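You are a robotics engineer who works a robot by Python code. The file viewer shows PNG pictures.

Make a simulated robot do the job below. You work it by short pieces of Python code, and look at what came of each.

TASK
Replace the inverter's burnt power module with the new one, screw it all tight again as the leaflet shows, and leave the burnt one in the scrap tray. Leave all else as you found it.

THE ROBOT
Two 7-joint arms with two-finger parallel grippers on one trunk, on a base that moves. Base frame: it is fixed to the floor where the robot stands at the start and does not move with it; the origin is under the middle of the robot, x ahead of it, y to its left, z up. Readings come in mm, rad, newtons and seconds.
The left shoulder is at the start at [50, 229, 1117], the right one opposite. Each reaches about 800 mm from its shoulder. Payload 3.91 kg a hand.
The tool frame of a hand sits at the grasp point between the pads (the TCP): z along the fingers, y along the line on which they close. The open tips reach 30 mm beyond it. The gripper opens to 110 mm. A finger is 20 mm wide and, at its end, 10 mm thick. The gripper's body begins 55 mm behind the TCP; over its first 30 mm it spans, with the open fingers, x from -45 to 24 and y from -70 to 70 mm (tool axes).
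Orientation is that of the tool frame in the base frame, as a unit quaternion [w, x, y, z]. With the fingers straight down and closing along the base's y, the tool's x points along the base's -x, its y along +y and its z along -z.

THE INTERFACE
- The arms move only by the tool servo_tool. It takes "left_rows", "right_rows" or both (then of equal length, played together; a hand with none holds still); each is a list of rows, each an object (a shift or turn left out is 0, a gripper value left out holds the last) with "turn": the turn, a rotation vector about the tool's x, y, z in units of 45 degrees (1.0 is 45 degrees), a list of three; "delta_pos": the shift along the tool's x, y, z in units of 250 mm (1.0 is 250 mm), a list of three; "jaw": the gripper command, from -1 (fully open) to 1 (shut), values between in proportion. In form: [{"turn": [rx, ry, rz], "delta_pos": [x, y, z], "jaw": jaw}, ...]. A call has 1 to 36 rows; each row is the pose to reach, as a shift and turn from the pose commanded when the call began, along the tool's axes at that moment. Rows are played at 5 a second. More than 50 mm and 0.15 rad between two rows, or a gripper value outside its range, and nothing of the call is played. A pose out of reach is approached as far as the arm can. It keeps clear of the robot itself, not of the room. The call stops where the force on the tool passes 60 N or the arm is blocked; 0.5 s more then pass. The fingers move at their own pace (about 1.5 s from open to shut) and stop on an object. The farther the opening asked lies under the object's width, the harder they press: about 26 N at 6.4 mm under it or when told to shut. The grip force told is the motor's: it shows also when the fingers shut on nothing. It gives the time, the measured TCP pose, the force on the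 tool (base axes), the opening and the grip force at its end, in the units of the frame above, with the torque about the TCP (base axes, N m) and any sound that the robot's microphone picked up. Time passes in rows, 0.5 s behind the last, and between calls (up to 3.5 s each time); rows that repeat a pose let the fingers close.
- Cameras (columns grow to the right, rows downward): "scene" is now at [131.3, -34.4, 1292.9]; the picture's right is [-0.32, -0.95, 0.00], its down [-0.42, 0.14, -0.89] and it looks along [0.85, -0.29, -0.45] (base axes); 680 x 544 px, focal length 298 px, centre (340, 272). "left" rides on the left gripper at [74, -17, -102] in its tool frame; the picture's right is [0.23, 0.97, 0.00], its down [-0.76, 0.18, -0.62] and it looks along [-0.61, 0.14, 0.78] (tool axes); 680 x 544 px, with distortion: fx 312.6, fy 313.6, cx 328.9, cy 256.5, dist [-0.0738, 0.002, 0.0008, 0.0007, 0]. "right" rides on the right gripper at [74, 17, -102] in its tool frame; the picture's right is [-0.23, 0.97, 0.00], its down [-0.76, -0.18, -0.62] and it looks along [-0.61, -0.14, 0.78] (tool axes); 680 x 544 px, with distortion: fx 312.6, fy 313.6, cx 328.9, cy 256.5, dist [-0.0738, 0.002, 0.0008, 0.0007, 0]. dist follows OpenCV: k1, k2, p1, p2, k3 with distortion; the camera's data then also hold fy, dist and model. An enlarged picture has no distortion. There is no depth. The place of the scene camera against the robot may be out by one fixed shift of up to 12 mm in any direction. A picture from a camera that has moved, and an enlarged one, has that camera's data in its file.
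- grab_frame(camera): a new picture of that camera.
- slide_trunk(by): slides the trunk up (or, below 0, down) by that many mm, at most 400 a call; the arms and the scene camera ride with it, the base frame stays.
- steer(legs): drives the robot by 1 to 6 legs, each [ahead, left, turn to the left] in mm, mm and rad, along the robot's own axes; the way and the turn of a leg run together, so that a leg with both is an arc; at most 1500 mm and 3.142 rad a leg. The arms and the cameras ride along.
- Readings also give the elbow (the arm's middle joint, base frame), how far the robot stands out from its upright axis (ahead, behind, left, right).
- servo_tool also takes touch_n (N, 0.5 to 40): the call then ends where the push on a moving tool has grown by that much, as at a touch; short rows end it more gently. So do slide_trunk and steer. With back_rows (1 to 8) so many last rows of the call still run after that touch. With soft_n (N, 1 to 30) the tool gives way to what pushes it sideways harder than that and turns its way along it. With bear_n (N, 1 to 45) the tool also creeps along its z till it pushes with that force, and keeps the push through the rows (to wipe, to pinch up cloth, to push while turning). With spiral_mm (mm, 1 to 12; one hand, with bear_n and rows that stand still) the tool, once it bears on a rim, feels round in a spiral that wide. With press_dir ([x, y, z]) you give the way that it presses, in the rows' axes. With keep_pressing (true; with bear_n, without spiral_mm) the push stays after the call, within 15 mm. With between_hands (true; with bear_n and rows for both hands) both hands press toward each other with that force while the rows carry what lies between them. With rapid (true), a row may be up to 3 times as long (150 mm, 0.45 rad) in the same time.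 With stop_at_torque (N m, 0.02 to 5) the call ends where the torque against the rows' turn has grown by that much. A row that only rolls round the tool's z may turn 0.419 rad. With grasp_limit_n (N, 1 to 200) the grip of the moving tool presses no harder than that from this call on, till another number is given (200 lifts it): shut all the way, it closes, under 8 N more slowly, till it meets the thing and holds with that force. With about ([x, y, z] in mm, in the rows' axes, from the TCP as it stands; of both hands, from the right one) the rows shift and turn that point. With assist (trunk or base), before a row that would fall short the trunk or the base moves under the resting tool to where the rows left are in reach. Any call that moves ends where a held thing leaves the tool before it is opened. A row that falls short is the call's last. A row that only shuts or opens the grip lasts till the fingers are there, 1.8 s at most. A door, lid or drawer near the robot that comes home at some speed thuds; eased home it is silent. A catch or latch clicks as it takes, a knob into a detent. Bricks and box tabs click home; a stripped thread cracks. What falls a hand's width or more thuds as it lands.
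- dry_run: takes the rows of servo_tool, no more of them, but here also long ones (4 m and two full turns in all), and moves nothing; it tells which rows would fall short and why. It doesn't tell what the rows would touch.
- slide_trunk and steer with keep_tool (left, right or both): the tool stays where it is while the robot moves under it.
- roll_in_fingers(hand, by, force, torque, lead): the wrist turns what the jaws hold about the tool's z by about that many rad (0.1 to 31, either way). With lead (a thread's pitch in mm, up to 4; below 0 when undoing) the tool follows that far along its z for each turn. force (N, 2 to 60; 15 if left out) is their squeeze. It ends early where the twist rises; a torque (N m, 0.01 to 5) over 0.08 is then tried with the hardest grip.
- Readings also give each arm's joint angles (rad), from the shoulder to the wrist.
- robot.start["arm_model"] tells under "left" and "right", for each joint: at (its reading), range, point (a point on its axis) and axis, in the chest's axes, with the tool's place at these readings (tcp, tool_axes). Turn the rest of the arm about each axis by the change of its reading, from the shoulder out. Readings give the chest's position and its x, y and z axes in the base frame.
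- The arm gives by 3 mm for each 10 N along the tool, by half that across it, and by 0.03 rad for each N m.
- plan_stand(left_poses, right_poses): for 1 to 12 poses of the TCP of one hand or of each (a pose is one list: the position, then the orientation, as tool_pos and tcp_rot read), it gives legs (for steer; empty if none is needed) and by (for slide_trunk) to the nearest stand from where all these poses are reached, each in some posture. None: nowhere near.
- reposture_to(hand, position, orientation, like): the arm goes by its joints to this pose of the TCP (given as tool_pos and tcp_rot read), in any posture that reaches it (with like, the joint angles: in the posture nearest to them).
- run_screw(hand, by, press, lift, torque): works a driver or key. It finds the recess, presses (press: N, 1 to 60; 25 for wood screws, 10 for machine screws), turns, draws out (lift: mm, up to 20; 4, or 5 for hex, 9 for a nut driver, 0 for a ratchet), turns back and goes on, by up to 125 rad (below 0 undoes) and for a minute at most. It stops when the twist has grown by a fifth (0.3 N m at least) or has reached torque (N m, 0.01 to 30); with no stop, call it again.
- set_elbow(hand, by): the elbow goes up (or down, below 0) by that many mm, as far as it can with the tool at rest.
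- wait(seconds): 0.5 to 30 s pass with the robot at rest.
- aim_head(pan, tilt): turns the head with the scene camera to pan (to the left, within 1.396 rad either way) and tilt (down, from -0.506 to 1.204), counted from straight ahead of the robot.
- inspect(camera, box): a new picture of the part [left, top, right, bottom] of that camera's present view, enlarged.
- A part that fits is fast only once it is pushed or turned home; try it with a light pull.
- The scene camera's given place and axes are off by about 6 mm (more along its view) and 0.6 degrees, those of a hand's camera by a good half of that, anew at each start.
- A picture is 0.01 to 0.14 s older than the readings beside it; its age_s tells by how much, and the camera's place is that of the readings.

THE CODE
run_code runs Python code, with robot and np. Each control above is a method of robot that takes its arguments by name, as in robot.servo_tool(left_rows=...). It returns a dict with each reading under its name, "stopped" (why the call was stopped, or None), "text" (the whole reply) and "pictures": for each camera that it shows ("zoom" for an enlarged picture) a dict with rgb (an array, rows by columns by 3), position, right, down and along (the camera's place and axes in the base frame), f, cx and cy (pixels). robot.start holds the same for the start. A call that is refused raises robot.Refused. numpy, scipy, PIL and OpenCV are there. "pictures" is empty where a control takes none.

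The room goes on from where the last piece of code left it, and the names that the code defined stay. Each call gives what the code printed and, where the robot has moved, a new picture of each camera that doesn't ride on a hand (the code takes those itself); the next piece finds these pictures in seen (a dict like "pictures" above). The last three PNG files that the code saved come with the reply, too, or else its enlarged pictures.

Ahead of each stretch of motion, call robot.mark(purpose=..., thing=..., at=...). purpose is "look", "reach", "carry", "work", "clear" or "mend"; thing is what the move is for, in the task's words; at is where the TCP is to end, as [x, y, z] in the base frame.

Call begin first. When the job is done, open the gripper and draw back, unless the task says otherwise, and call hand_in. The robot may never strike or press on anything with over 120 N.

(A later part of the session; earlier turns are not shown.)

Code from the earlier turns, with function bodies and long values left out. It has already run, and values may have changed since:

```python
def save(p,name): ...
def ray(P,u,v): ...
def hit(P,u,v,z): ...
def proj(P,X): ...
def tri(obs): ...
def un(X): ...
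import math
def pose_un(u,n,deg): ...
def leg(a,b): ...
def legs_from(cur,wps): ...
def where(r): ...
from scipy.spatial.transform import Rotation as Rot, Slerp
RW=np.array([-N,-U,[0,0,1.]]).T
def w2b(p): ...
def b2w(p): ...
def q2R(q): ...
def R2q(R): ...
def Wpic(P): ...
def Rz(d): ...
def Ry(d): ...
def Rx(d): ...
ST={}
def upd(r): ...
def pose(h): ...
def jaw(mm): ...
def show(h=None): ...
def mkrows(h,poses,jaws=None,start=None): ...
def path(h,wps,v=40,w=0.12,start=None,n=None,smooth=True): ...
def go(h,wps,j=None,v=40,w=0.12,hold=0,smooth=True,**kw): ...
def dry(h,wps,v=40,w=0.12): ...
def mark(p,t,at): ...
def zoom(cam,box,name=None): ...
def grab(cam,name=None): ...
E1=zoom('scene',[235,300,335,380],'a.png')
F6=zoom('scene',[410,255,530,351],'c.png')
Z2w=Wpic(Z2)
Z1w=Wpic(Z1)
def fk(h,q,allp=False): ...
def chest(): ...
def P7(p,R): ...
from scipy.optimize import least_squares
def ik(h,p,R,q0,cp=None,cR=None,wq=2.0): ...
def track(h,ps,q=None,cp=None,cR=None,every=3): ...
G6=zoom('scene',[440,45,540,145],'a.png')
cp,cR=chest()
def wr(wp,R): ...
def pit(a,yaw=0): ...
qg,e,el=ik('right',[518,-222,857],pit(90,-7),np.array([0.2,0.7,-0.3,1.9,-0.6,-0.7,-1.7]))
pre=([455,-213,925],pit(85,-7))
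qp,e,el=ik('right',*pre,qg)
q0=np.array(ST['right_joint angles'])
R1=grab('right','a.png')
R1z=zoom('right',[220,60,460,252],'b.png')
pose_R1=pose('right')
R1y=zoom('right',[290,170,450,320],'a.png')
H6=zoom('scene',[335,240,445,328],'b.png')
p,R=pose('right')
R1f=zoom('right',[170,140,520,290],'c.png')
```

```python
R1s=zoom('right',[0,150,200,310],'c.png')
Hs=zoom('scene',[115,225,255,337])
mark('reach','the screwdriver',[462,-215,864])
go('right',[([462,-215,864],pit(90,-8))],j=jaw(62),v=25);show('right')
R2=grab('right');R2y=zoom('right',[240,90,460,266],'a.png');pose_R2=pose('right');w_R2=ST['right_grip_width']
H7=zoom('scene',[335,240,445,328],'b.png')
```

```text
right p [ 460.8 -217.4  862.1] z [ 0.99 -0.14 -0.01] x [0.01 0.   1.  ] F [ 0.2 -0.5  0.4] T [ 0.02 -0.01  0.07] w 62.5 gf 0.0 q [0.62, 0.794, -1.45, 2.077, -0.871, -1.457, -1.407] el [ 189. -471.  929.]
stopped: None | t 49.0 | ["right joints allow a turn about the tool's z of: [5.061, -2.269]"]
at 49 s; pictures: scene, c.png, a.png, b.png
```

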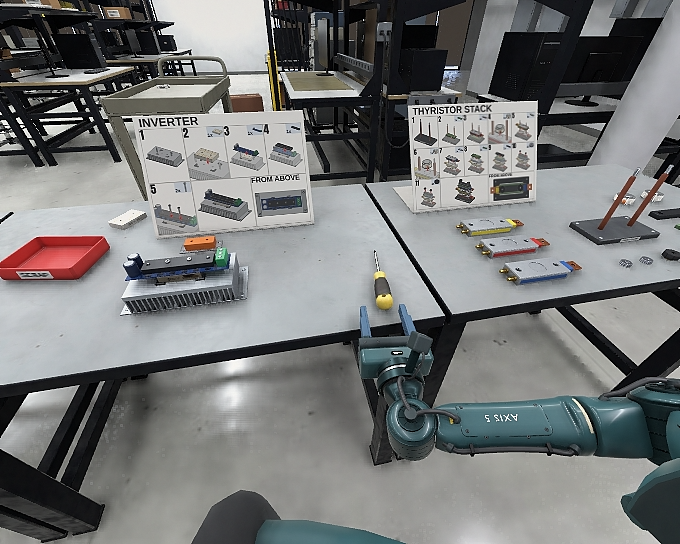

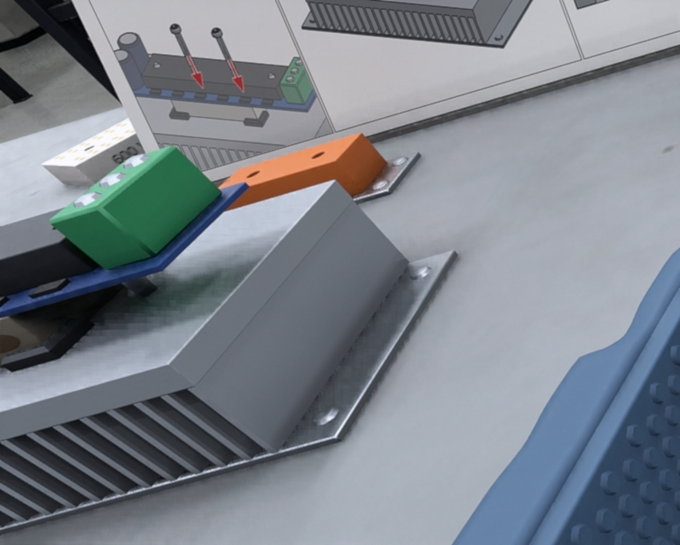

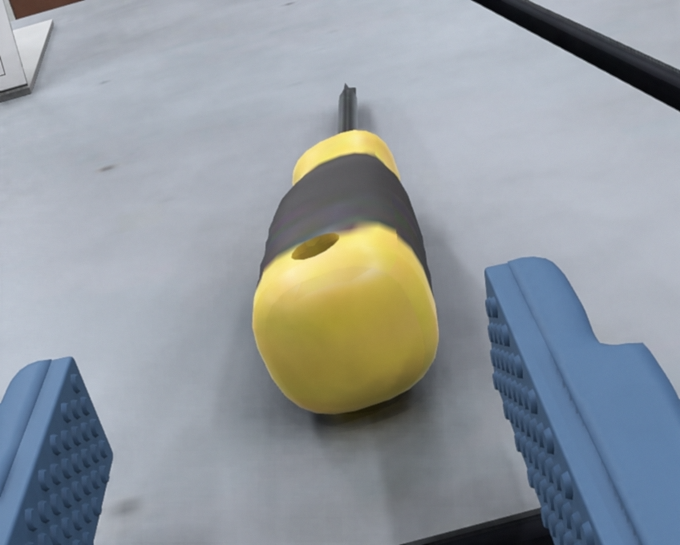

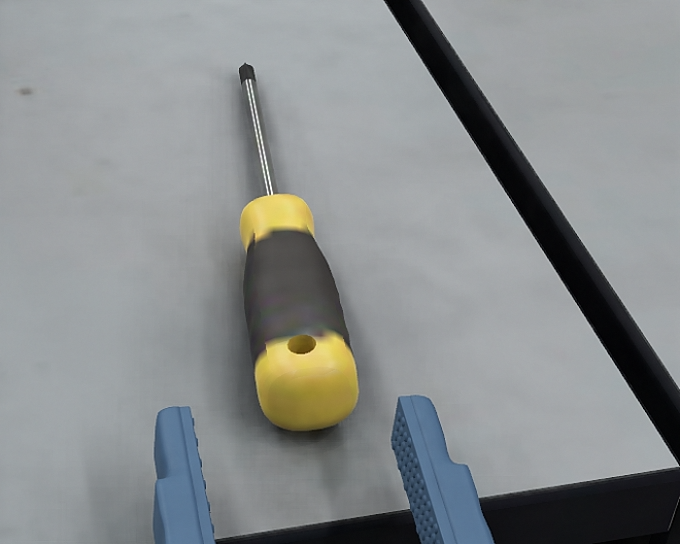

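```python
PICS={};OBS=[];TOBS=[]
def reg(name,P,cam,grp=None): PICS[name]=(P,cam,grp)
def ob(pt,**kw):
    for k,v in kw.items(): OBS.append((pt,k,v[0],v[1],v[2] if len(v)>2 else 1.5))
def tob(pic,ps,w,sx,sy,u,v,s=2.0): TOBS.append((pic,ps[0],ps[1],w,sx,sy,u,v,s))
CAL={'scene':np.zeros(9),'left':np.zeros(6),'right':np.zeros(6)};GRP={};PT={};FD=[1.5,30.]
def corr(P,cam,grp=None,cal=None,grps=None):
    c=(cal or CAL)[cam];Q=dict(P);M=np.array([P['right'],P['down'],P['along']]).T
    u,_,vt=np.linalg.svd(M);M=u@vt
    pos=np.array(P['position'],float)+M@c[3:6]
    if cam=='scene':
        hd=P.get('hd',0.);pos=pos+Rz(hd)@c[6:9]
    M=M@Rot.from_rotvec(c[:3]/1000).as_matrix()
    g=(GRP if grps is None else grps).get(grp)
    if g is not None: pos=pos+g[3:];M=Rot.from_rotvec(g[:3]/1000).as_matrix()@M
    Q['position']=pos;Q['right'],Q['down'],Q['along']=M.T;return Q
GS={}
def BA(verbose=True,extra=None):
    pts=sorted({o[0] for o in OBS});grps=sorted({PICS[o[1]][2] for o in OBS if PICS[o[1]][2]}|{PICS[o[0]][2] for o in TOBS if PICS[o[0]][2]})
    for p in pts:
        if p not in PT: PT[p]=tri([(corr(*PICS[o[1]]),o[2],o[3]) for o in OBS if o[0]==p])[0]
    x0=np.r_[CAL['scene'],CAL['left'],CAL['right'],FD,np.concatenate([GRP.get(g,np.zeros(6)) for g in grps]),np.concatenate([PT[p] for p in pts])]
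    def unp(x):
        cal={'scene':x[:9],'left':x[9:15],'right':x[15:21]};k=23
        gg={g:x[k+6*i:k+6*i+6] for i,g in enumerate(grps)};k+=6*len(grps)
        return cal,x[21:23],gg,{p:x[k+3*i:k+3*i+3] for i,p in enumerate(pts)}
    used={o[1] for o in OBS}|{o[0] for o in TOBS}
    def f(x):
        cal,fd,gg,pp=unp(x);C={n:corr(*PICS[n],cal,gg) for n in used};r=[]
        for p,n,u,v,s in OBS: r+=list((proj(C[n],pp[p])-[u,v])/s)
        for n,p,R,w,sx,sy,u,v,s in TOBS:
            Cn=C[n] if PICS[n][1]=='scene' else corr(PICS[n][0],PICS[n][1],None,cal,gg)
            r+=list((proj(Cn,p+R@[10*sx,sy*(w/2+fd[0]),fd[1]])-[u,v])/s)
        r+=list(cal['scene']/[8,8,8,4,4,6,6,6,6])+list(cal['left']/[5,5,5,2.5,2.5,3.5])+list(cal['right']/[5,5,5,2.5,2.5,3.5])+[(fd[0]-1.5)/1,(fd[1]-30)/1]
        for g in grps: r+=list(gg[g]/GS.get(g,[1,1,1,.3,.3,.3]))
        if extra: r+=list(extra(pp))
        return np.array(r)
    s=least_squares(f,x0,loss='soft_l1',f_scale=2,x_scale='jac');cal,fd,gg,pp=unp(s.x);CAL.update(cal);GRP.update(gg);PT.update(pp);FD[:]=fd
    cov=np.linalg.pinv(s.jac.T@s.jac);sd=np.sqrt(np.diag(cov));_,_,_,sp=unp(sd)
    if verbose:
        print(CAL,FD,'cost',round(s.cost,1),'n',len(s.fun));print('sd',sd[:21])
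        for p in pts: print(p,PT[p],sp[p])
        res=s.fun[:2*(len(OBS)+len(TOBS))].reshape(-1,2)
        for o,e in zip([o[:2] for o in OBS]+[(o[0],o[4],o[5]) for o in TOBS],res):
            if np.abs(e).max()>2: print('  res',o,e)
Z2w['hd']=90;Z1w['hd']=90
for n in 'F1 F2 F3 F4 F5 F6'.split(): reg(n,globals()[n],'scene','F')
reg('G6',G6,'scene','G');reg('E1',E1,'scene','E');reg('H6',H6,'scene','H');reg('Hs',Hs,'scene','H');reg('H7',H7,'scene','H7');reg('Z2',Z2w,'scene','Z');GS['Z']=[2,2,2,2,2,1]
for n in 'R1z R1y R1f R1s'.split(): reg(n,globals()[n],'right','R1')
reg('R2y',R2y,'right','R2')
ob('dhole',R1y=(317,243),R2y=(315,246),F6=(332,337),H6=(302,342),H7=(302,344),E1=(267,433),G6=(319,392))
ob('dtip',R1z=(407,252),R2y=(346,84),F6=(307,54),H6=(245,61),H7=(245,63),G6=(360,66),E1=(166,117),Z2=(637,434))
ob('spot1',R1y=(132,478,2),R2y=(126,507,2),F6=(177,430),G6=(131,506))
ob('spot2',R1z=(208,317),R2y=(107,168),F6=(83,42),G6=(99,54),H6=(25,89),H7=(25,91))
ob('plFR',F2=(616,452),Z2=(226,340),R1s=(338,437));ob('plBR',F2=(648,286),Z2=(365,314),R1s=(455,251))
ob('skFR',F2=(561,365),Z2=(206,270),R1s=(169,363));ob('skBR',F2=(601,205),Z2=(349,248),R1s=(334,181));ob('skFL',F2=(55,333),Z2=(78,208))
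ob('hoL',F4=(407,73),Z2=(390,223),R1s=(252,174));ob('hoR',F4=(496,77),Z2=(413,232),R1s=(318,156))
ob('scL',F4=(264,173),Z2=(192,172));ob('scR',F4=(387,180),Z2=(221,183))
ob('pcbBR',F4=(634,190),Z2=(309,224),R1s=(244,184));ob('pcbFR',F4=(611,284),Z2=(246,238),R1s=(156,262))
ob('stand',R1z=(128,208),R2y=(29,86),F1=(632,516))
for sx,sy,u,v in[(1,-1,93,274),(-1,-1,124,333),(1,1,544,177),(-1,1,543,248)]: tob('R1f',pose_R1,110.3,sx,sy,u,v)
for sx,sy,u,v in[(1,-1,73,357),(-1,-1,112,455),(1,1,485,269)]: tob('R2y',pose_R2,w_R2,sx,sy,u,v)
for sx,sy,u,v in[(1,-1,111,281),(1,1,503,262),(-1,1,495,318)]: tob('H6',pose_R1,110.3,sx,sy,u,v)
for sx,sy,u,v in[(1,-1,189,406),(1,1,399,397),(-1,1,391,447)]: tob('H7',pose_R2,w_R2,sx,sy,u,v)
BA()
```

```text
{'scene': array([-6.58,  0.21, -4.93,  3.75, -1.87, -1.72, -7.15, -4.58,  5.53]), 'left': array([-0.,  0., -0., -0.,  0., -0.]), 'right': array([-0.5 , -5.08, -4.37,  0.99,  0.76,  2.98])} [np.float64(1.0766361776223998), np.float64(30.572649329914835)] cost 56.8 n 213
sd [2.48 2.82 1.99 2.33 2.36 1.73 2.8  2.51 3.41 5.   5.   5.   2.5  2.5  3.5  2.78 3.35 2.46 0.58 0.75 1.37]
dhole [ 518.93 -232.4   869.51] [1.29 0.39 0.8 ]
dtip [ 704.49 -270.47  845.39] [1.69 0.86 1.13]
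hoL [810.26 177.07 860.23] [3.23 2.7  1.91]
hoR [809.81 140.82 860.4 ] [3.16 2.47 1.84]
pcbBR [675.9   63.98 901.46] [2.34 1.86 1.36]
pcbFR [624.37  63.21 901.9 ] [2.15 1.8  1.29]
plBR [704.97  38.46 840.71] [2.47 1.78 1.6 ]
plFR [595.62  38.51 839.87] [2.02 1.69 1.45]
scL [648.27 178.47 918.4 ] [2.9  2.68 1.78]
scR [649.72 138.81 917.75] [2.76 2.37 1.69]
skBR [704.84  58.87 883.03] [2.49 1.9  1.47]
skFL [594.18 258.93 883.04] [2.97 3.43 2.17]
skFR [595.37  58.76 883.02] [2.03 1.8  1.29]
spot1 [ 501.74 -186.93  837.86] [1.4  0.44 1.01]
spot2 [ 712.76 -181.05  837.87] [2.12 0.86 1.34]
stand [ 872.01 -140.25  841.04] [3.96 1.43 1.92]
  res ('pcbFR', 'Z2') [-2.73 -1.96]
  res ('R1f', 1, -1) [-3.86 -3.3 ]
  res ('R1f', -1, -1) [-2.75 -1.94]
  res ('R1f', 1, 1) [-1.85 -3.37]
  res ('R2y', -1, -1) [2.29 2.69]
  res ('R2y', 1, 1) [2.23 1.83]
at 49 s; pictures: none, as the robot has not moved
```

```python
def cp_(n): return corr(*PICS[n])
def rayline(n,u,v,a,d):
    o,e=ray(cp_(n),u,v);nn=np.cross(e,d);nn/=np.linalg.norm(nn)
    t=np.linalg.lstsq(np.array([d,-e]).T,o-a,rcond=None)[0][0]
    return (o-a)@nn,t
def fa(x):
    a=np.array([520,x[0],x[1]]);d=PT['dtip']-a;d/=np.linalg.norm(d);r=[]
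    for n,u,v in[('R1z',413,345),('R2y',347,130),('F6',318,185),('H7',269,193),('E1',213,263),('Z2',485,445),('Z2',310,459)]: r.append(rayline(n,u,v,a,d)[0])
    for n,u,v,u2,v2 in[('R2y',253,310,438,320),('R1y',255,295,433,305),('F6',276,360,383,365),('H7',255,375,357,372),('Z2',345,431,349,483)]:
        r.append((rayline(n,u,v,a,d)[0]+rayline(n,u2,v2,a,d)[0])/2)
    return r
s=least_squares(fa,[-232,854]);print(s.x,s.fun.round(1))
a=np.array([520,*s.x]);d=PT['dtip']-a;d/=np.linalg.norm(d);print(d,np.degrees(np.arctan2(d[1],d[0])),np.degrees(np.arcsin(d[2])))
for n,u,v in[('R2y',253,310),('R2y',438,320),('R1y',255,295),('R1y',433,305),('Z2',308,459),('Z2',345,431),('Z2',349,483),('Z2',400,427),('Z2',403,482),('Z2',445,430),('Z2',483,445),('R1y',345,388),('R2y',335,413),('F6',330,421)]: print(n,np.round(rayline(n,u,v,a,d),1))
print('edge',hit(cp_('R2y'),400,544,838),hit(cp_('R2y'),538,509,838),hit(cp_('H7'),216,538,838),hit(cp_('H7'),600,479,838),hit(cp_('F6'),0,488,838))
DA,DD=a,d
```

```text
[-235.34  857.26] [ 0.6  0.4  0.4 -0.5 -0.6 -0.5 -0.3  0.3  0.2 -0.4 -0.1  0.2]
[ 0.98 -0.19 -0.06] -10.782492545533815 -3.617491927748573
R2y [-15.9 -12.2]
R2y [ 16.5 -16.7]
R1y [-16.2  -4.7]
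R1y [ 16.7 -10.7]
Z2 [ -0.4 -17.4]
Z2 [-14.2   5.8]
Z2 [14.7  5.5]
Z2 [-14.2  38.9]
Z2 [16.6 38. ]
Z2 [-10.7  66.2]
Z2 [-0.6 89.1]
R1y [ -0.1 -29.1]
R2y [ -0.8 -41.6]
F6 [ -1.3 -28. ]
edge [ 472.05 -231.89  838.  ] [ 471.81 -254.12  838.  ] [ 472.52 -193.49  838.  ] [ 472.23 -319.79  838.  ] [ 471.92 -127.02  838.  ]
at 49 s; pictures: none, as the robot has not moved
```

```python
GR_D=([519.5,-235.8,856.3],pit(86.3,-4))
mark('reach','the screwdriver',GR_D[0])
go('right',[([480,-230,859],pit(87,-5)),GR_D],v=14,w=0.05,touch_n=5);show('right')
R3=zoom('right',[170,110,520,390],'a.png')
```

```text
right p [ 520.6 -233.2  858.4] z [ 1.   -0.07 -0.06] x [ 0.06 -0.01  1.  ] F [-1.9  0.8  1. ] T [0.03 0.03 0.04] w 62.5 gf 0.0 q [0.703, 0.827, -1.398, 1.944, -0.738, -1.215, -1.351] el [ 198. -478.  950.]
stopped: None | t 52.1 | ["right joints allow a turn about the tool's z of: [5.411, -2.269]"]
at 52 s; pictures: scene, a.png
```

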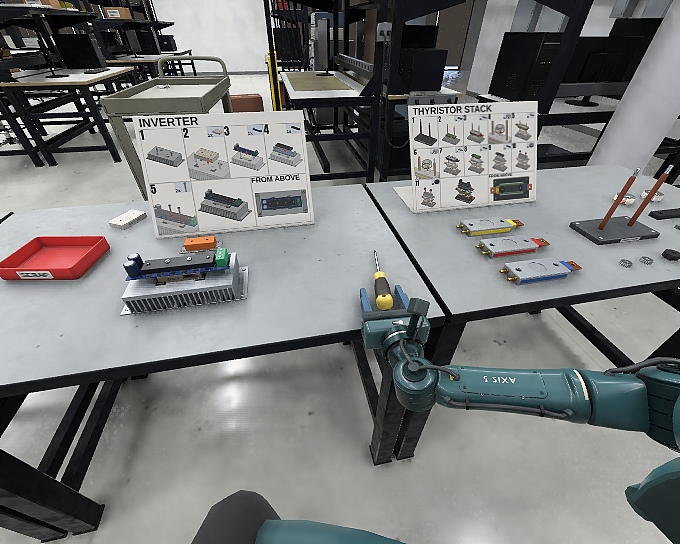

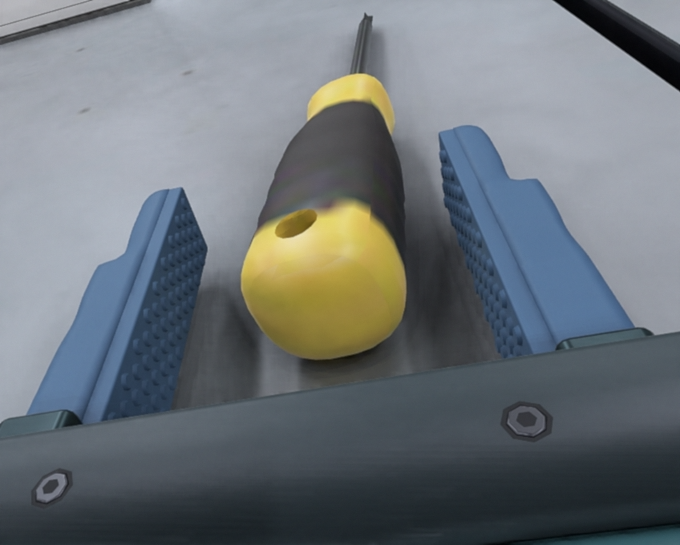

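```python
r=robot.grab_frame(camera='right');print([k for k in r.keys()]);
def mount(P,ps):
    p,R=ps;M=np.array([P['right'],P['down'],P['along']]).T;return R.T@(P['position']-p),R.T@M
np.set_printoptions(precision=3)
print(mount(R1,pose_R1));print(mount(R2,pose_R2));print(mount(R3,pose('right')))
s0=robot.start;print(mount(s0['pictures']['right'],(np.array(s0['right_tool_pos']),q2R(s0['right_tcp_rot']))));print(mount(s0['pictures']['left'],(np.array(s0['left_tool_pos']),q2R(s0['left_tcp_rot']))))
upd(robot.wait(seconds=0.5));show('right');R3b=grab('right');print(mount(R3b,pose('right')))
```

```text
['stopped', 'text', 'taken', 'pictures']
(array([  73.55 ,   16.441, -101.298]), array([[-0.228, -0.761, -0.608],
       [ 0.974, -0.179, -0.141],
       [-0.002, -0.624,  0.781]]))
(array([  75.964,   14.971, -101.14 ]), array([[-0.226, -0.761, -0.608],
       [ 0.974, -0.176, -0.141],
       [ 0.001, -0.624,  0.781]]))
(array([  71.987,   17.892, -102.33 ]), array([[-0.226, -0.762, -0.607],
       [ 0.974, -0.175, -0.142],
       [ 0.002, -0.624,  0.781]]))
(array([  74.463,   18.749, -100.7  ]), array([[-0.23 , -0.761, -0.607],
       [ 0.973, -0.18 , -0.142],
       [-0.001, -0.623,  0.782]]))
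(array([  73.233,  -16.454, -102.   ]), array([[ 0.225, -0.761, -0.608],
       [ 0.974,  0.177,  0.14 ],
       [ 0.001, -0.624,  0.781]]))
right p [ 520.4 -233.4  858.5] z [ 0.996 -0.068 -0.059] x [ 0.058 -0.006  0.998] F [-1.7  1.6  0.3] T [0.03 0.03 0.04] w 62.5 gf 0.0 q [0.703, 0.827, -1.398, 1.946, -0.738, -1.215, -1.353] el [ 198. -478.  950.]
stopped: None | t 52.6 | []
(array([  71.855,   17.714, -102.389]), array([[-0.227, -0.762, -0.607],
       [ 0.974, -0.178, -0.141],
       [-0.001, -0.623,  0.782]]))
at 53 s; pictures: scene
```

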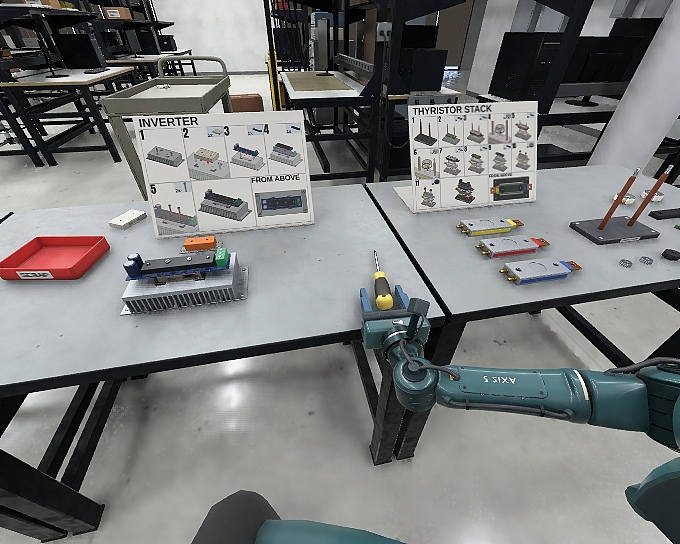

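```python
MR={'right':np.array([[-0.2274,-0.7613,-0.6073],[0.9738,-0.1778,-0.1413],[0,-0.6236,0.7817]]),'left':np.array([[0.2274,-0.7613,-0.6073],[0.9738,0.1778,0.1413],[0,-0.6236,0.7817]])}
for h in MR: u,_,vt=np.linalg.svd(MR[h]);MR[h]=u@vt
MP={'right':np.array([74,17,-102.]),'left':np.array([74,-17,-102.])}
def setcam(P,h,ps):
    p,R=ps;P['rep']=P.get('rep',P['position']);P['position']=p+R@MP[h];P['right'],P['down'],P['along']=(R@MR[h]).T;return P
def chain(c,meas,tgt):
    Rd=meas[1].T@tgt[1];return (c[0]+c[1]@(meas[1].T@(np.array(tgt[0])-meas[0])),c[1]@Rd)
c1=(np.array(pre[0],float),pre[1]);c2=chain(c1,pose_R1,([462,-215,864],pit(90,-8)));c3=chain(c2,pose_R2,GR_D)
print(c2[0],c3[0],c3[1][:,2])
CMD={'right':c3,'left':pose('left')}
for P in(R1z,R1y,R1f,R1s): setcam(P,'right',c1)
setcam(R2y,'right',c2);setcam(R3,'right',c3);reg('R3',R3,'right','R3')
for g in('R1','R2','R3'): GS[g]=[2,2,2,.5,.5,.5]
for g in('F','G','E','H','H7'): GS[g]=[1.5,1.5,1.5,1.2,1.2,1.2]
TOBS[:]=[(n,*( (c1 if n in('R1f','H6') else c2)),*rest) for n,p,R,*rest in TOBS]
ob('dhole',R3=(295,224,2));ob('dtip',R3=(366,13));ob('spot2',R3=(85,111))
for sx,sy,u,v in[(1,-1,182,188),(-1,-1,207,250),(1,1,439,132)]: tob('R3',c3,62.5,sx,sy,u,v)
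BA()
s=least_squares(fa,[-232,854]);a=np.array([520,*s.x]);d=PT['dtip']-a;d/=np.linalg.norm(d);print(a,d,np.degrees(np.arcsin(d[2])))
print(GRP['R3'],[np.round(rayline('R3',u,v,a,d),1) for u,v in[(242,275),(406,285),(356,73)]])
```

```text
[ 462.459 -215.203  863.888] [ 521.125 -233.62   858.241] [ 0.996 -0.07  -0.061]
{'scene': array([-4.826,  1.471, -3.544,  3.299, -1.69 , -2.893, -5.183, -3.522,  4.678]), 'left': array([-0.,  0., -0.,  0., -0.,  0.]), 'right': array([ 0.442, -5.102, -1.168, -0.852,  0.061,  2.268])} [np.float64(1.1455598836414393), np.float64(30.520947254746485)] cost 205.0 n 231
sd [2.563 2.86  2.23  2.859 2.698 2.411 2.907 3.031 3.601 5.    5.    5.    2.5   2.5   3.5   2.923 3.405 2.383 0.566 0.73  1.176]
dhole [ 519.82  -231.414  870.784] [1.254 0.384 0.792]
dtip [ 704.347 -269.733  847.448] [1.709 0.818 1.06 ]
hoL [809.202 176.066 863.334] [3.266 2.695 1.871]
hoR [808.775 140.026 863.44 ] [3.165 2.458 1.802]
pcbBR [675.263  63.817 904.114] [2.314 1.841 1.323]
pcbFR [623.937  63.158 904.498] [2.105 1.795 1.254]
plBR [704.362  38.422 843.543] [2.451 1.761 1.563]
plFR [595.35   38.665 842.646] [1.967 1.677 1.433]
scL [647.469 177.59  921.308] [2.886 2.694 1.758]
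scR [649.002 138.217 920.532] [2.749 2.37  1.667]
skBR [704.16   58.703 885.763] [2.475 1.878 1.434]
skFL [593.435 257.409 886.433] [2.941 3.467 2.166]
skFR [595.059  58.789 885.674] [1.974 1.796 1.269]
spot1 [ 501.929 -185.704  839.936] [1.384 0.444 1.044]
spot2 [ 711.14  -180.012  840.881] [2.175 0.812 1.328]
stand [ 869.932 -140.229  844.479] [4.088 1.354 1.899]
  res ('pcbFR', 'Z2') [-2.693 -1.921]
  res ('dtip', 'R3') [-2.258  0.916]
  res ('spot2', 'R3') [ 65.518 -24.943]
[ 520.    -233.927  858.873] [ 0.98  -0.19  -0.061] -3.481465924386243
[ 0.682 -0.596 -0.411  0.033  0.401 -0.112] [array([-14.8, -10.2]), array([18.2, -6.4]), array([  1.3, 114.4])]
at 53 s; pictures: none, as the robot has not moved
```

```python
OBS[:]=[o for o in OBS if not(o[0]=='spot2' and o[1]=='R3')];ob('spot2',R3=(187,72));BA(False)
s=least_squares(fa,[-232,854]);a=np.array([520,*s.x]);d=PT['dtip']-a;d/=np.linalg.norm(d);print(a,d,np.degrees(np.arcsin(d[2])),PT['spot1'],PT['spot2'],CAL)
def rows_go(h,ps,jaws,**kw):
    r=upd(robot.servo_tool(**{h+'_rows':mkrows(h,ps,jaws,start=CMD[h])},**kw))
    if r['stopped'] is None and not any(k in kw for k in('bear_n','soft_n')) and 'short' not in r['text']: CMD[h]=(np.array(ps[-1][0],float),ps[-1][1])
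    else: CMD[h]=pose(h)
    return r
def go(h,wps,j=None,v=40,w=0.12,hold=0,smooth=True,**kw):
    ps=path(h,wps,v,w,smooth=smooth,start=CMD[h]);ps+=[ps[-1]]*hold
    return rows_go(h,ps,[j]*len(ps),**kw)
def grip(h,j,n=1,**kw): return rows_go(h,[CMD[h]]*n,[j]*n,**kw)
def dry(h,wps,v=40,w=0.12):
    ps=path(h,wps,v,w,start=CMD[h]); r=robot.dry_run(**{h+'_rows':mkrows(h,ps,start=CMD[h])});print(len(ps),r['text'])
def hz(h,box,name=None): return setcam(zoom(h,box,name),h,CMD[h])
def hg(h,name=None): return setcam(grab(h,name),h,CMD[h])
mark('reach','the screwdriver',[520.5,-233.8,858])
GRASP_D=(np.array([520.5,-233.8,858.]),CMD['right'][1])
rows_go('right',[GRASP_D]*2,[1,1]);grip('right',1,2);show('right')
mark('carry','the screwdriver',[515,-233,940])
go('right',[([518,-233.5,880],None),([515,-233,940],None)],v=30);show('right')
R4=hz('right',[170,110,520,390],'a.png')
```

```text
[ 520.    -234.028  858.612] [ 0.98  -0.191 -0.061] -3.5153454496776635 [ 502.136 -185.783  839.775] [ 712.997 -180.578  839.943] {'scene': array([-4.315,  1.516, -3.036,  3.592, -1.778, -3.05 , -5.3  , -3.222,  4.316]), 'left': array([-0.,  0.,  0.,  0., -0., -0.]), 'right': array([-0.827, -4.797, -1.41 , -0.897, -0.11 ,  2.277])}
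right p [ 520.  -233.6  857.8] z [ 0.996 -0.071 -0.06 ] x [ 0.06  -0.006  0.998] F [-0.7 -0.3 -0.6] T [-0.05  0.01 -0.03] w 34.9 gf 25.3 q [0.703, 0.829, -1.396, 1.948, -0.737, -1.216, -1.353] el [ 198. -478.  950.]
stopped: None | t 54.0 | ["right joints allow a turn about the tool's z of: [5.411, -2.269]"]
right p [ 513.5 -232.   937.8] z [ 0.996 -0.068 -0.059] x [ 0.058 -0.006  0.998] F [-0.  -0.2 -1.2] T [ 0.01  0.03 -0.01] w 32.8 gf 25.7 q [0.819, 0.899, -1.335, 2.157, -0.538, -1.286, -1.527] el [ 203. -491.  978.]
stopped: None | t 55.4 | ["right joints allow a turn about the tool's z of: [4.712, -2.269]"]
at 55 s; pictures: scene, a.png
```

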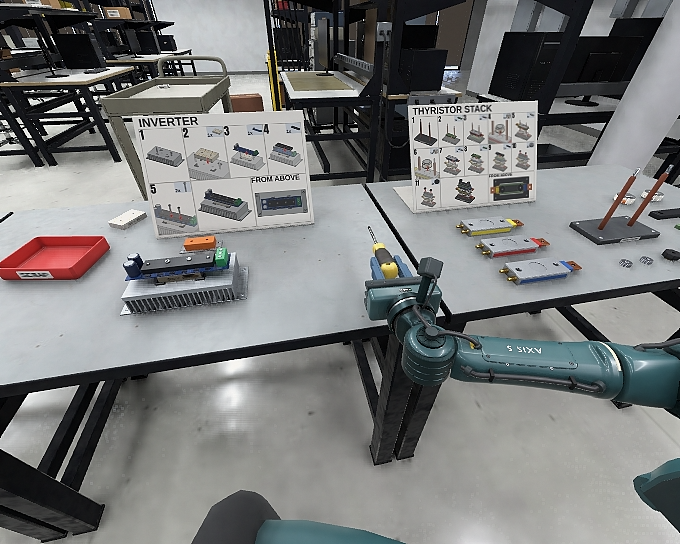

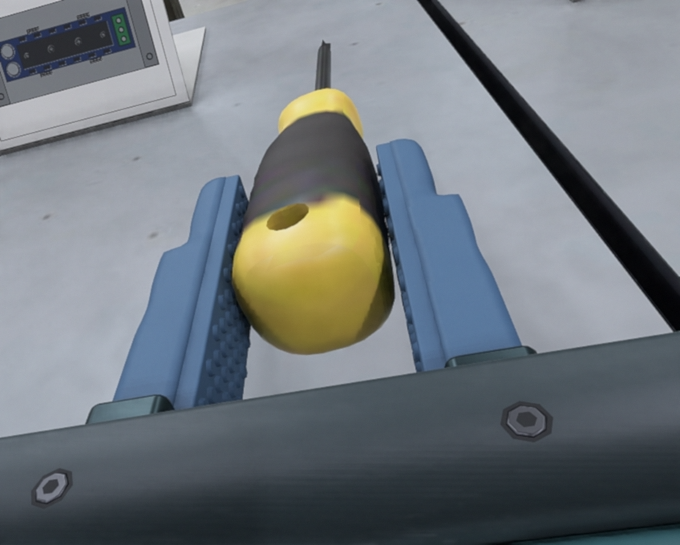

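```python
def toolpic(P,h):
    Q=dict(P);Q['position']=MP[h].copy();Q['right'],Q['down'],Q['along']=MR[h].T;return corr(Q,h)
R4t=hz('right',[300,115,380,179],'a.png')
T=toolpic(R4,'right')
for z in(183,187,191): print(hit(T,325,41,z))
print(hit(T,322,89,100),hit(T,287,216,-2))
T3=toolpic(R3,'right');print(hit(T3,366,13,187),hit(T3,295,224,-2))
p,R=c3;print(R.T@(PT['dtip']-p),R.T@(PT['dhole']-p))
H8=zoom('scene',[335,215,435,295],'b.png');show('right')
```

```text
[ -6.354   4.27  183.   ]
[ -7.473   4.107 187.   ]
[ -8.593   3.943 191.   ]
[  1.534   3.284 100.   ] [14.832 -2.445 -2.   ]
[  0.278  25.054 187.   ] [12.669 -1.358 -2.   ]
[  0.295  23.321 186.285] [12.468 -2.118 -2.326]
right p [ 513.5 -232.   937.8] z [ 0.996 -0.068 -0.059] x [ 0.058 -0.006  0.998] F [-0.  -0.2 -1.2] T [ 0.01  0.03 -0.01] w 32.8 gf 25.7 q [0.819, 0.899, -1.335, 2.157, -0.538, -1.286, -1.527] el [ 203. -491.  978.]
stopped: None | t 55.4 | ["right joints allow a turn about the tool's z of: [4.712, -2.269]"]
at 55 s; pictures: a.png, b.png
```

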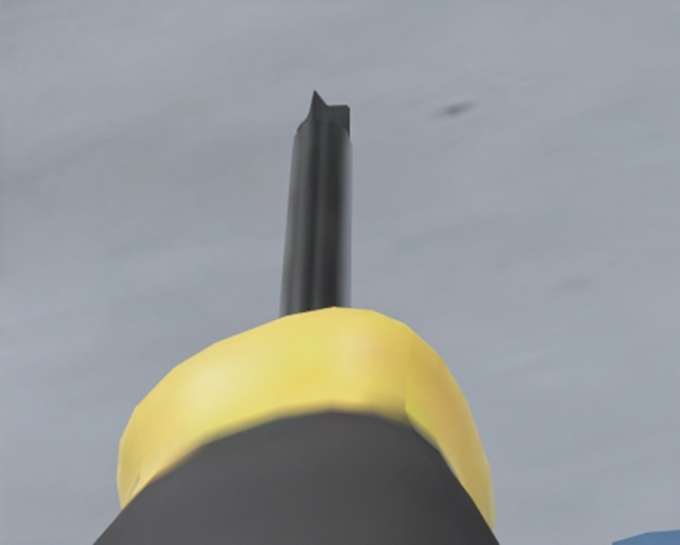

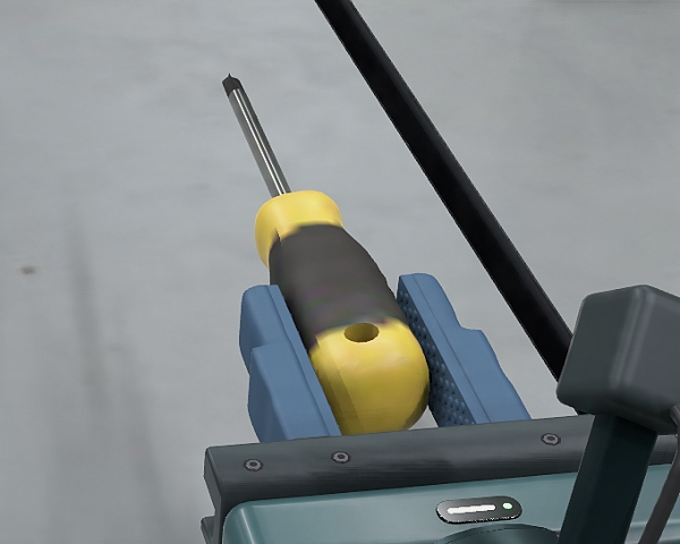

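```python
Tt=toolpic(R4t,'right')
print(hit(Tt,316,91,187),hit(Tt,323,125,187),hit(Tt,350,106,187))
r=robot.inspect(camera='right',box=[300,115,380,179]);print(r['taken'])
# postures at candidate stands
def stand(x,y,hd,z): return np.array([x,y,z],float),Rz(hd)
seeds={'right':[np.array([1.2,1.3,-1.0,1.6,1.7,-1.8,-1.0]),np.array([1.2,1.3,-1.0,1.6,-1.4,1.8,0.5])],'left':[np.array([1.6,1.0,-1.3,1.6,-1.4,1.7,0.])]}
for S in[(290,190,-15,1117),(290,190,-15,1200),(280,200,-20,1170)]:
    cp,cR=stand(*S);print('stand',S)
    for yaw in(0,-90,180):
        for sd in seeds['right']:
            q,e,el=ik('right',[648,158,1115],pit(0,yaw),sd,cp,cR);print(' R',yaw,q.round(2),round(e,1),el.round())
    for p,yaw in[([648,158,900],-90),([809,158,890],-90),([991,385,865],-30),([820,480,880],-90)]:
        q,e,el=ik('left',p,pit(0,yaw),seeds['left'][0],cp,cR);print(' L',p,q.round(2),round(e,1),el.round())
```

```text
[ -6.712   3.328 187.   ] [-10.287   3.317 187.   ] [ -9.034   6.534 187.   ]
Traceback (most recent call last):
  File "code32", line 3, in <module>
    r=robot.inspect(camera='right',box=[300,115,380,179]);print(r['taken'])
                                                                ~^^^^^^^^^
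KeyError: 'taken'
at 55 s; pictures: 081_zoom.png
```

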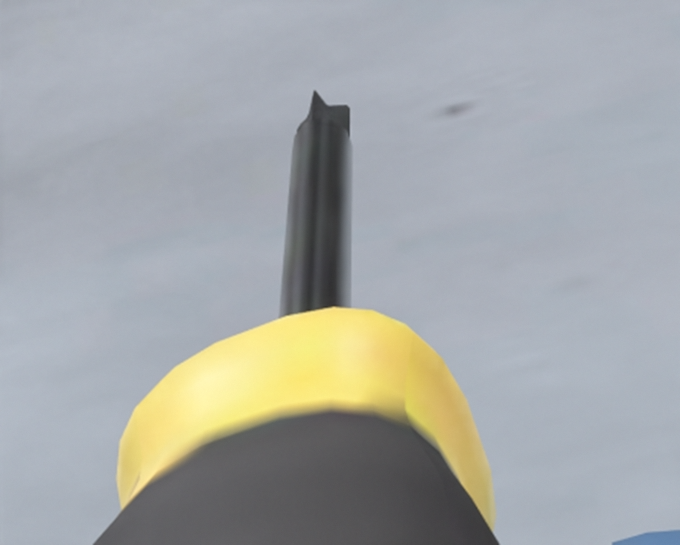

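```python
def stand(x,y,hd,z): return np.array([x,y,z],float),Rz(hd)
seeds={'right':[np.array([1.2,1.3,-1.0,1.6,1.7,-1.8,-1.0]),np.array([1.2,1.3,-1.0,1.6,-1.4,1.8,0.5])],'left':[np.array([1.6,1.0,-1.3,1.6,-1.4,1.7,0.])]}
for S in[(290,190,-15,1117),(290,190,-15,1200),(280,200,-25,1170)]:
    cp,cR=stand(*S);print('stand',S)
    for yaw in(0,-90,180):
        for sd in seeds['right']:
            q,e,el=ik('right',[648,158,1115],pit(0,yaw),sd,cp,cR);print(' R',yaw,q.round(2),round(e,1),el.round())
    for p,yaw in[([648,158,900],-90),([809,158,890],-90),([991,385,865],-30),([820,480,880],-90)]:
        q,e,el=ik('left',p,pit(0,yaw),seeds['left'][0],cp,cR);print(' L',p,q.round(2),round(e,1),el.round())
cp,cR=chest()
for sd in seeds['right']:
    print(ik('right',[430,-150,1130],pit(0,0),sd))
```

```text
stand (290, 190, -15, 1117)
 R 0 [ 1.73 -0.01 -1.13  1.57  1.75 -2.01 -1.76] 0.0 [ 578. -104. 1175.]
 R 0 [ 1.79  0.02 -1.2   1.57 -1.33  1.94  1.37] 0.0 [ 573. -111. 1193.]
 R -90 [ 1.78  0.02 -1.19  1.57  1.8  -1.95 -0.2 ] 0.0 [ 574. -110. 1190.]
 R -90 [ 1.9   0.06 -1.32  1.57 -1.23  1.83  2.9 ] 0.0 [ 562. -118. 1223.]
 R 180 [ 1.89  0.05 -1.3   1.57  1.9  -1.84  1.34] 0.0 [ 563. -117. 1218.]
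 R 180 [ 2.97 -0.35 -2.57  1.8   0.46  0.94  3.  ] 111.8 [ 374.   52. 1397.]
 L [648, 158, 900] [ 1.43  0.5  -1.52  2.06 -1.68  1.61  0.24] 0.0 [ 701.  454. 1080.]
 L [809, 158, 890] [ 1.46  0.46 -1.52  1.48 -1.67  1.56 -0.29] 0.0 [ 704.  440. 1086.]
 L [991, 385, 865] [ 1.44  0.52 -1.5   0.57 -1.64  1.48 -0.21] 0.1 [ 700.  458. 1083.]
 L [820, 480, 880] [ 1.38  1.28 -1.49  1.7  -1.64  1.48 -0.89] 0.0 [ 575.  652. 1098.]
stand (290, 190, -15, 1200)
 R 0 [ 1.57  0.04 -1.23  1.7   1.61 -1.91 -1.74] 0.0 [ 581. -118. 1206.]
 R 0 [ 1.59  0.05 -1.26  1.7  -1.51  1.88  1.4 ] 0.0 [ 580. -120. 1213.]
 R -90 [ 1.58  0.04 -1.25  1.7   1.63 -1.89 -0.17] 0.0 [ 580. -119. 1210.]
 R -90 [ 1.63  0.06 -1.29  1.7  -1.48  1.84  2.97] 0.1 [ 579. -123. 1223.]
 R 180 [ 1.61  0.05 -1.28  1.7   1.65 -1.86  1.4 ] 0.1 [ 579. -122. 1219.]
 R 180 [ 2.97 -0.4  -2.57  1.97  0.56  0.73  3.  ] 80.2 [ 376.   66. 1474.]
 L [648, 158, 900] [ 1.27  0.5  -1.62  2.   -1.89  1.51  0.21] 0.0 [ 691.  454. 1116.]
 L [809, 158, 890] [ 1.33  0.43 -1.59  1.41 -1.77  1.42 -0.32] 0.0 [ 698.  433. 1130.]
 L [991, 385, 865] [ 1.32  0.35 -1.5   0.24 -1.61  1.33 -0.38] 0.5 [ 699.  408. 1126.]
 L [820, 480, 880] [ 1.24  1.23 -1.57  1.62 -1.7   1.27 -0.9 ] 0.0 [ 584.  643. 1161.]
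stand (280, 200, -25, 1170)
 R 0 [ 1.65 -0.15 -1.22  1.47  1.62 -1.92 -1.93] 0.0 [ 529.  -98. 1202.]
 R 0 [ 1.68 -0.14 -1.25  1.47 -1.49  1.89  1.21] 0.0 [ 528. -101. 1210.]
 R -90 [ 1.67 -0.14 -1.24  1.47  1.64 -1.9  -0.36] 0.0 [ 529. -100. 1207.]
 R -90 [ 1.72 -0.12 -1.29  1.47 -1.44  1.84  2.77] 0.0 [ 526. -104. 1222.]
 R 180 [ 1.71 -0.13 -1.27  1.47  1.68 -1.86  1.2 ] 0.0 [ 527. -103. 1217.]
 R 180 [ 2.95 -0.4  -2.57  1.74  0.45  0.96  3.  ] 78.0 [ 348.   60. 1443.]
 L [648, 158, 900] [ 1.3   0.69 -1.56  2.13 -1.83  1.54  0.3 ] 0.0 [ 719.  450. 1104.]
 L [809, 158, 890] [ 1.35  0.68 -1.55  1.58 -1.74  1.46 -0.23] 0.0 [ 723.  444. 1116.]
 L [991, 385, 865] [ 1.32  0.8  -1.48  0.77 -1.62  1.38 -0.12] 0.0 [ 712.  482. 1114.]
 L [820, 480, 880] [ 1.29  1.5  -1.59  1.75 -1.65  1.28 -0.87] 0.0 [ 588.  649. 1158.]
(array([ 1.809,  0.505, -1.224,  1.639,  1.834, -2.007, -1.911]), np.float64(0.031743860705792014), array([ 321.798, -397.671, 1188.427]))
(array([ 1.809,  0.505, -1.224,  1.639, -1.308,  2.007,  1.23 ]), np.float64(0.023889352058434777), array([ 321.705, -397.792, 1188.552]))
at 55 s; pictures: none, as the robot has not moved
```

```python
wp=[([520,-240,1000],pit(60,-3)),([480,-235,1090],pit(22,-3)),([430,-230,1110],pit(0,-5))]
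ps=path('right',wp,start=CMD['right']);print(len(ps))
track('right',ps,every=2)
for p,R in ps[::2]: print((p+187*R[:,2]).round(),end=' ')
dry('right',wp)
```

```text
15
0 [ 515. -233.  944.] [ 0.84  0.9  -1.32  2.17 -0.47 -1.29 -1.56] 0.0 [ 208. -496.  981.]
2 [ 517. -236.  970.] [ 0.97  0.93 -1.25  2.24 -0.05 -1.33 -1.73] 0.0 [ 220. -502. 1008.]
4 [ 520. -240. 1000.] [ 1.13  0.93 -1.15  2.22  0.41 -1.42 -1.9 ] 0.0 [ 236. -501. 1038.]
6 [ 506. -238. 1032.] [ 1.27  0.88 -1.05  2.16  0.79 -1.61 -2.01] 0.0 [ 256. -491. 1063.]
8 [ 492. -236. 1064.] [ 1.39  0.8  -0.98  2.03  1.1  -1.8  -2.07] 0.0 [ 277. -475. 1086.]
10 [ 475. -235. 1092.] [ 1.49  0.72 -0.94  1.87  1.34 -1.99 -2.08] 0.0 [ 295. -456. 1108.]
12 [ 445. -231. 1104.] [ 1.68  0.74 -1.13  1.78  1.66 -2.01 -2.  ] 0.0 [ 291. -459. 1150.]
14 [ 430. -230. 1110.] [ 1.76  0.74 -1.23  1.74  1.81 -2.01 -1.97] 0.0 [ 287. -459. 1169.]
[ 701. -246.  927.] [ 696. -248.  916.] [ 682. -248.  906.] [ 641. -245.  903.] [ 594. -242.  907.] [ 538. -238.  916.] [ 466. -233.  918.] [ 430. -230.  923.] 15 every row is in reach
at 55 s; pictures: scene
```

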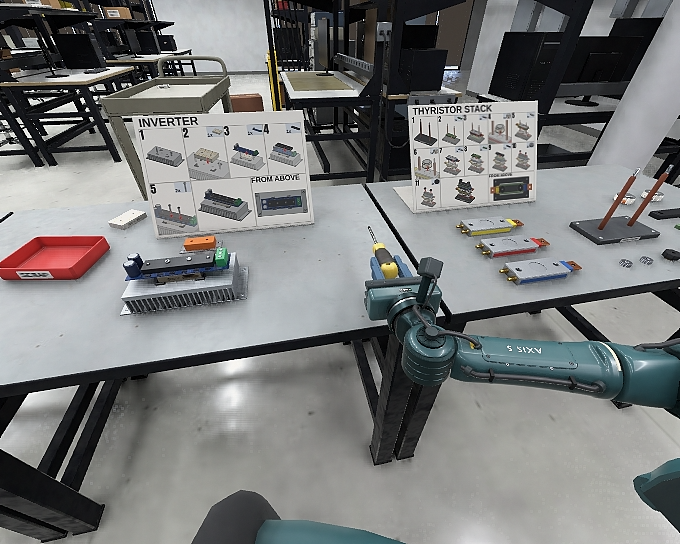

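```python
mark('carry','the screwdriver',[430,-230,1155])
go('right',wp)
z0=ST['trunk travel left (down, up)']
upd(robot.slide_trunk(by=45));show();print(z0,ST['trunk travel left (down, up)'],ST['chest position'])
CMD['right']=(CMD['right'][0]+[0,0,45],CMD['right'][1]);CMD['left']=(CMD['left'][0]+[0,0,45],CMD['left'][1])
R5=hg('right','a.png');R5t=hz('right',[300,105,380,169],'b.png')
```

```text
left p [ 378.7  359.  1104.2] z [ 0.  0. -1.] x [-1. -0.  0.] F [-0.1 -0.1 -0.2] T [ 0.   -0.03  0.03] w 110.0 gf 0.0 q [1.791, 1.358, -1.388, 1.892, -1.393, 1.932, -2.571] el [ 135.  490. 1186.]
right p [ 429.5 -230.1 1156.6] z [ 0.  0. -1.] x [ 0.996 -0.09   0.   ] F [ 0.6  0.2 -0.6] T [ 0.01 -0.01 -0.02] w 32.4 gf 24.8 q [1.813, 0.757, -1.295, 1.752, 1.841, -1.965, -1.977] el [ 284. -463. 1228.]
stopped: None | t 59.9 | []
[-337.0, 166.0] [-382.0, 121.0] [1592.5, -648.9, 1163.5]
at 60 s; pictures: scene, a.png, b.png
```

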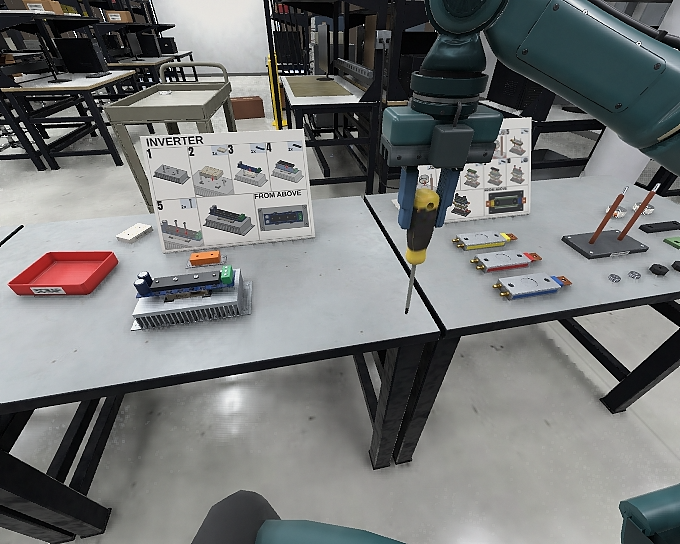

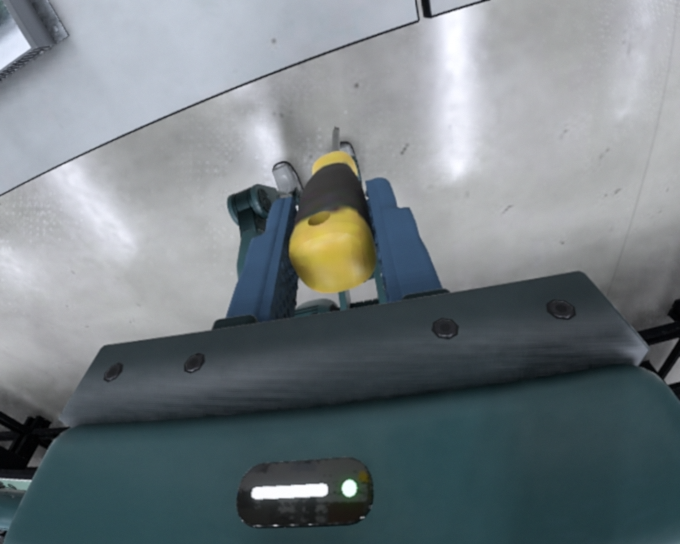

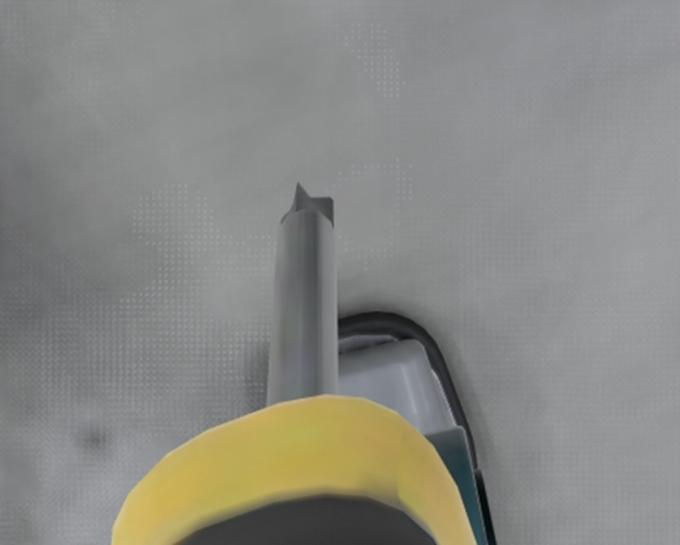

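```python
R5b=hz('right',[190,130,430,322],'a.png')
I=Wpic(seen['scene']);I1=zoom('scene',[330,160,530,320],'b.png');I2=zoom('scene',[380,255,455,320],'c.png')
Tt=toolpic(R5t,'right');print(hit(Tt,299,182,187),hit(Tt,306,217,187))
c5=CMD['right']
Rc=corr(R5,'right')
for n,(u,v) in dict(a=(283,162),b=(348,142),c=(229,197),d=(258,185),e=(315,302)).items(): print(n,[hit(Rc,u,v,z).round() for z in(50,200,400,800)])
```

```text
[ -6.771   1.491 187.   ] [-10.476   1.443 187.   ]
a [array([105.,  78.,  50.]), array([154.,  37., 200.]), array([220., -18., 400.]), array([ 351., -127.,  800.])]
b [array([ 100., -192.,   50.]), array([ 150., -199.,  200.]), array([ 217., -209.,  400.]), array([ 350., -229.,  800.])]
c [array([ 35., 363.,  50.]), array([ 93., 287., 200.]), array([171., 184., 400.]), array([325., -20., 800.])]
d [array([ 46., 218.,  50.]), array([102., 159., 200.]), array([178.,  81., 400.]), array([329., -75., 800.])]
e [array([-696.,  230.,   50.]), array([-547.,  170.,  200.]), array([-348.,   90.,  400.]), array([ 49., -70., 800.])]
at 60 s; pictures: a.png, b.png, c.png
```

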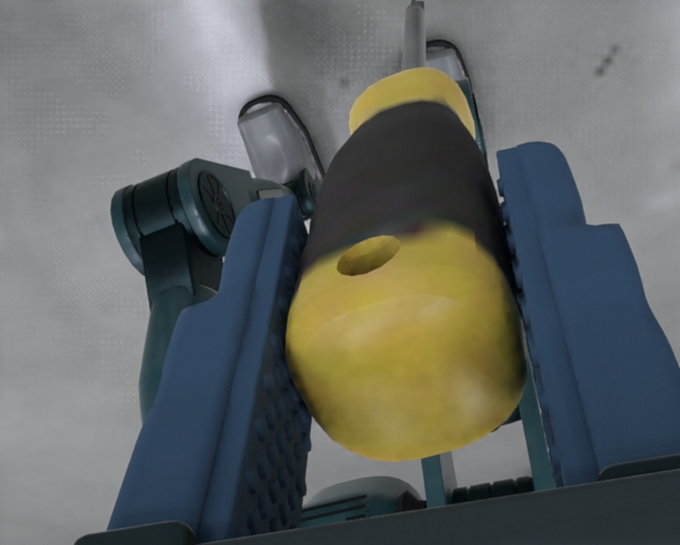

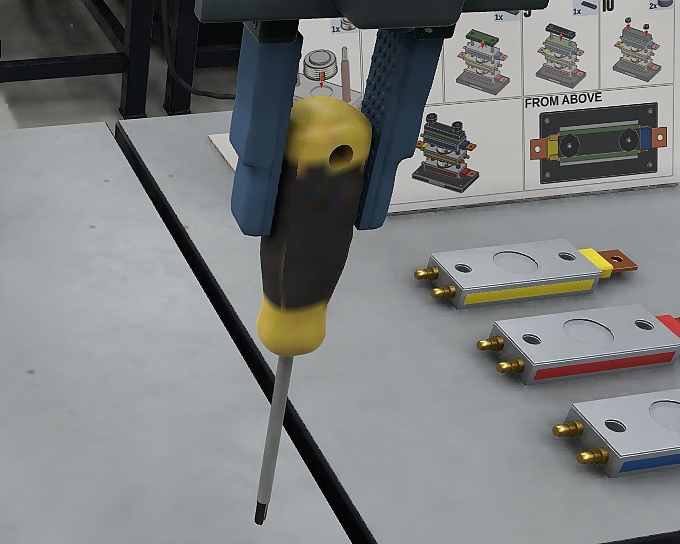

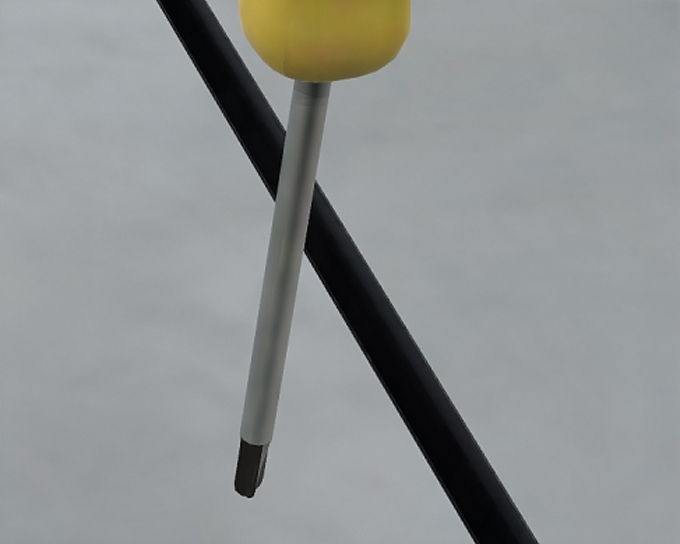

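```python
reg('I1',I1,'scene','I');reg('I2',I2,'scene','I');reg('R5t',R5t,'right','R5');GS['I']=GS['F'];GS['R5']=GS['R1']
for sx,sy,u,v in[(-1,-1,268,235),(-1,1,357,229)]: tob('I1',c5,32.4,sx,sy,u,v,3)
BA(False)
p,R=c5
X,e=tri([(cp_('I2'),255,441),(cp_('R5t'),306,228)]);print(R.T@(X-p),e)
X2,e=tri([(cp_('I2'),245,495),(cp_('R5t'),306,205)]);print(R.T@(X2-p),e)
X3,e=tri([(cp_('I1'),342,155),(corr(R5b,'right'),368,255)]);print(R.T@(X3-p),e)
print(CAL)
```

```text
[ -8.497   2.353 174.701] [0.65, 0.65]
[ -9.989   2.071 187.953] [0.51, 0.51]
[6.474 3.72  5.593] [7.96, 7.96]
{'scene': array([-3.33 ,  0.938, -3.04 ,  3.866, -1.277, -3.448, -5.272, -3.561,  3.031]), 'left': array([-0., -0.,  0.,  0., -0., -0.]), 'right': array([-0.596, -5.081, -1.293, -0.848,  0.393,  1.927])}
at 60 s; pictures: none, as the robot has not moved
```

```python
def rpose():
    x,y,h=ST['robot x, y, heading'];p=b2w([x,y,0]);return p[0],p[1],math.degrees((h-math.atan2(RW[1,0],RW[0,0])+math.pi)%(2*math.pi)-math.pi)
def wpose(x,y,deg):
    b=w2b([x,y,0]);return [b[0],b[1],math.atan2(RW[1,0],RW[0,0])+math.radians(deg)]
STAND0=rpose();print(STAND0)
L=legs_from(ST['robot x, y, heading'],[wpose(285,185,-20)]);print(L)
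mark('carry','the screwdriver',[622,-146,1155])
upd(robot.steer(legs=L));print(rpose());show()
upd(robot.aim_head(pan=0.35,tilt=0.85))
```

```text
(np.float64(-0.45955121340379435), np.float64(-33.71635565380309), -0.1338890935492992)
[[244.05401499352286, 266.58035332625445, -0.34672904488391953]]
(np.float64(281.57892509778173), np.float64(180.95422425891996), -19.729045687023458)
left p [ 772.   421.3 1104.3] z [ 0.    -0.002 -1.   ] x [-0.941  0.339 -0.001] F [ 0.7 -0.   0.1] T [ 0.04 -0.02 -0.03] w 110.0 gf 0.1 q [1.791, 1.358, -1.388, 1.89, -1.393, 1.932, -2.571] el [ 588.  633. 1184.]
right p [ 618.2 -147.8 1156.9] z [-0.    -0.002 -1.   ] x [ 0.906 -0.424  0.001] F [-1.1  1.  -0.4] T [ 0.04 -0.    0.01] w 32.2 gf 25.3 q [1.813, 0.757, -1.295, 1.752, 1.841, -1.967, -1.977] el [ 401. -316. 1228.]
stopped: None | t 62.9 | []
at 64 s; pictures: scene
```

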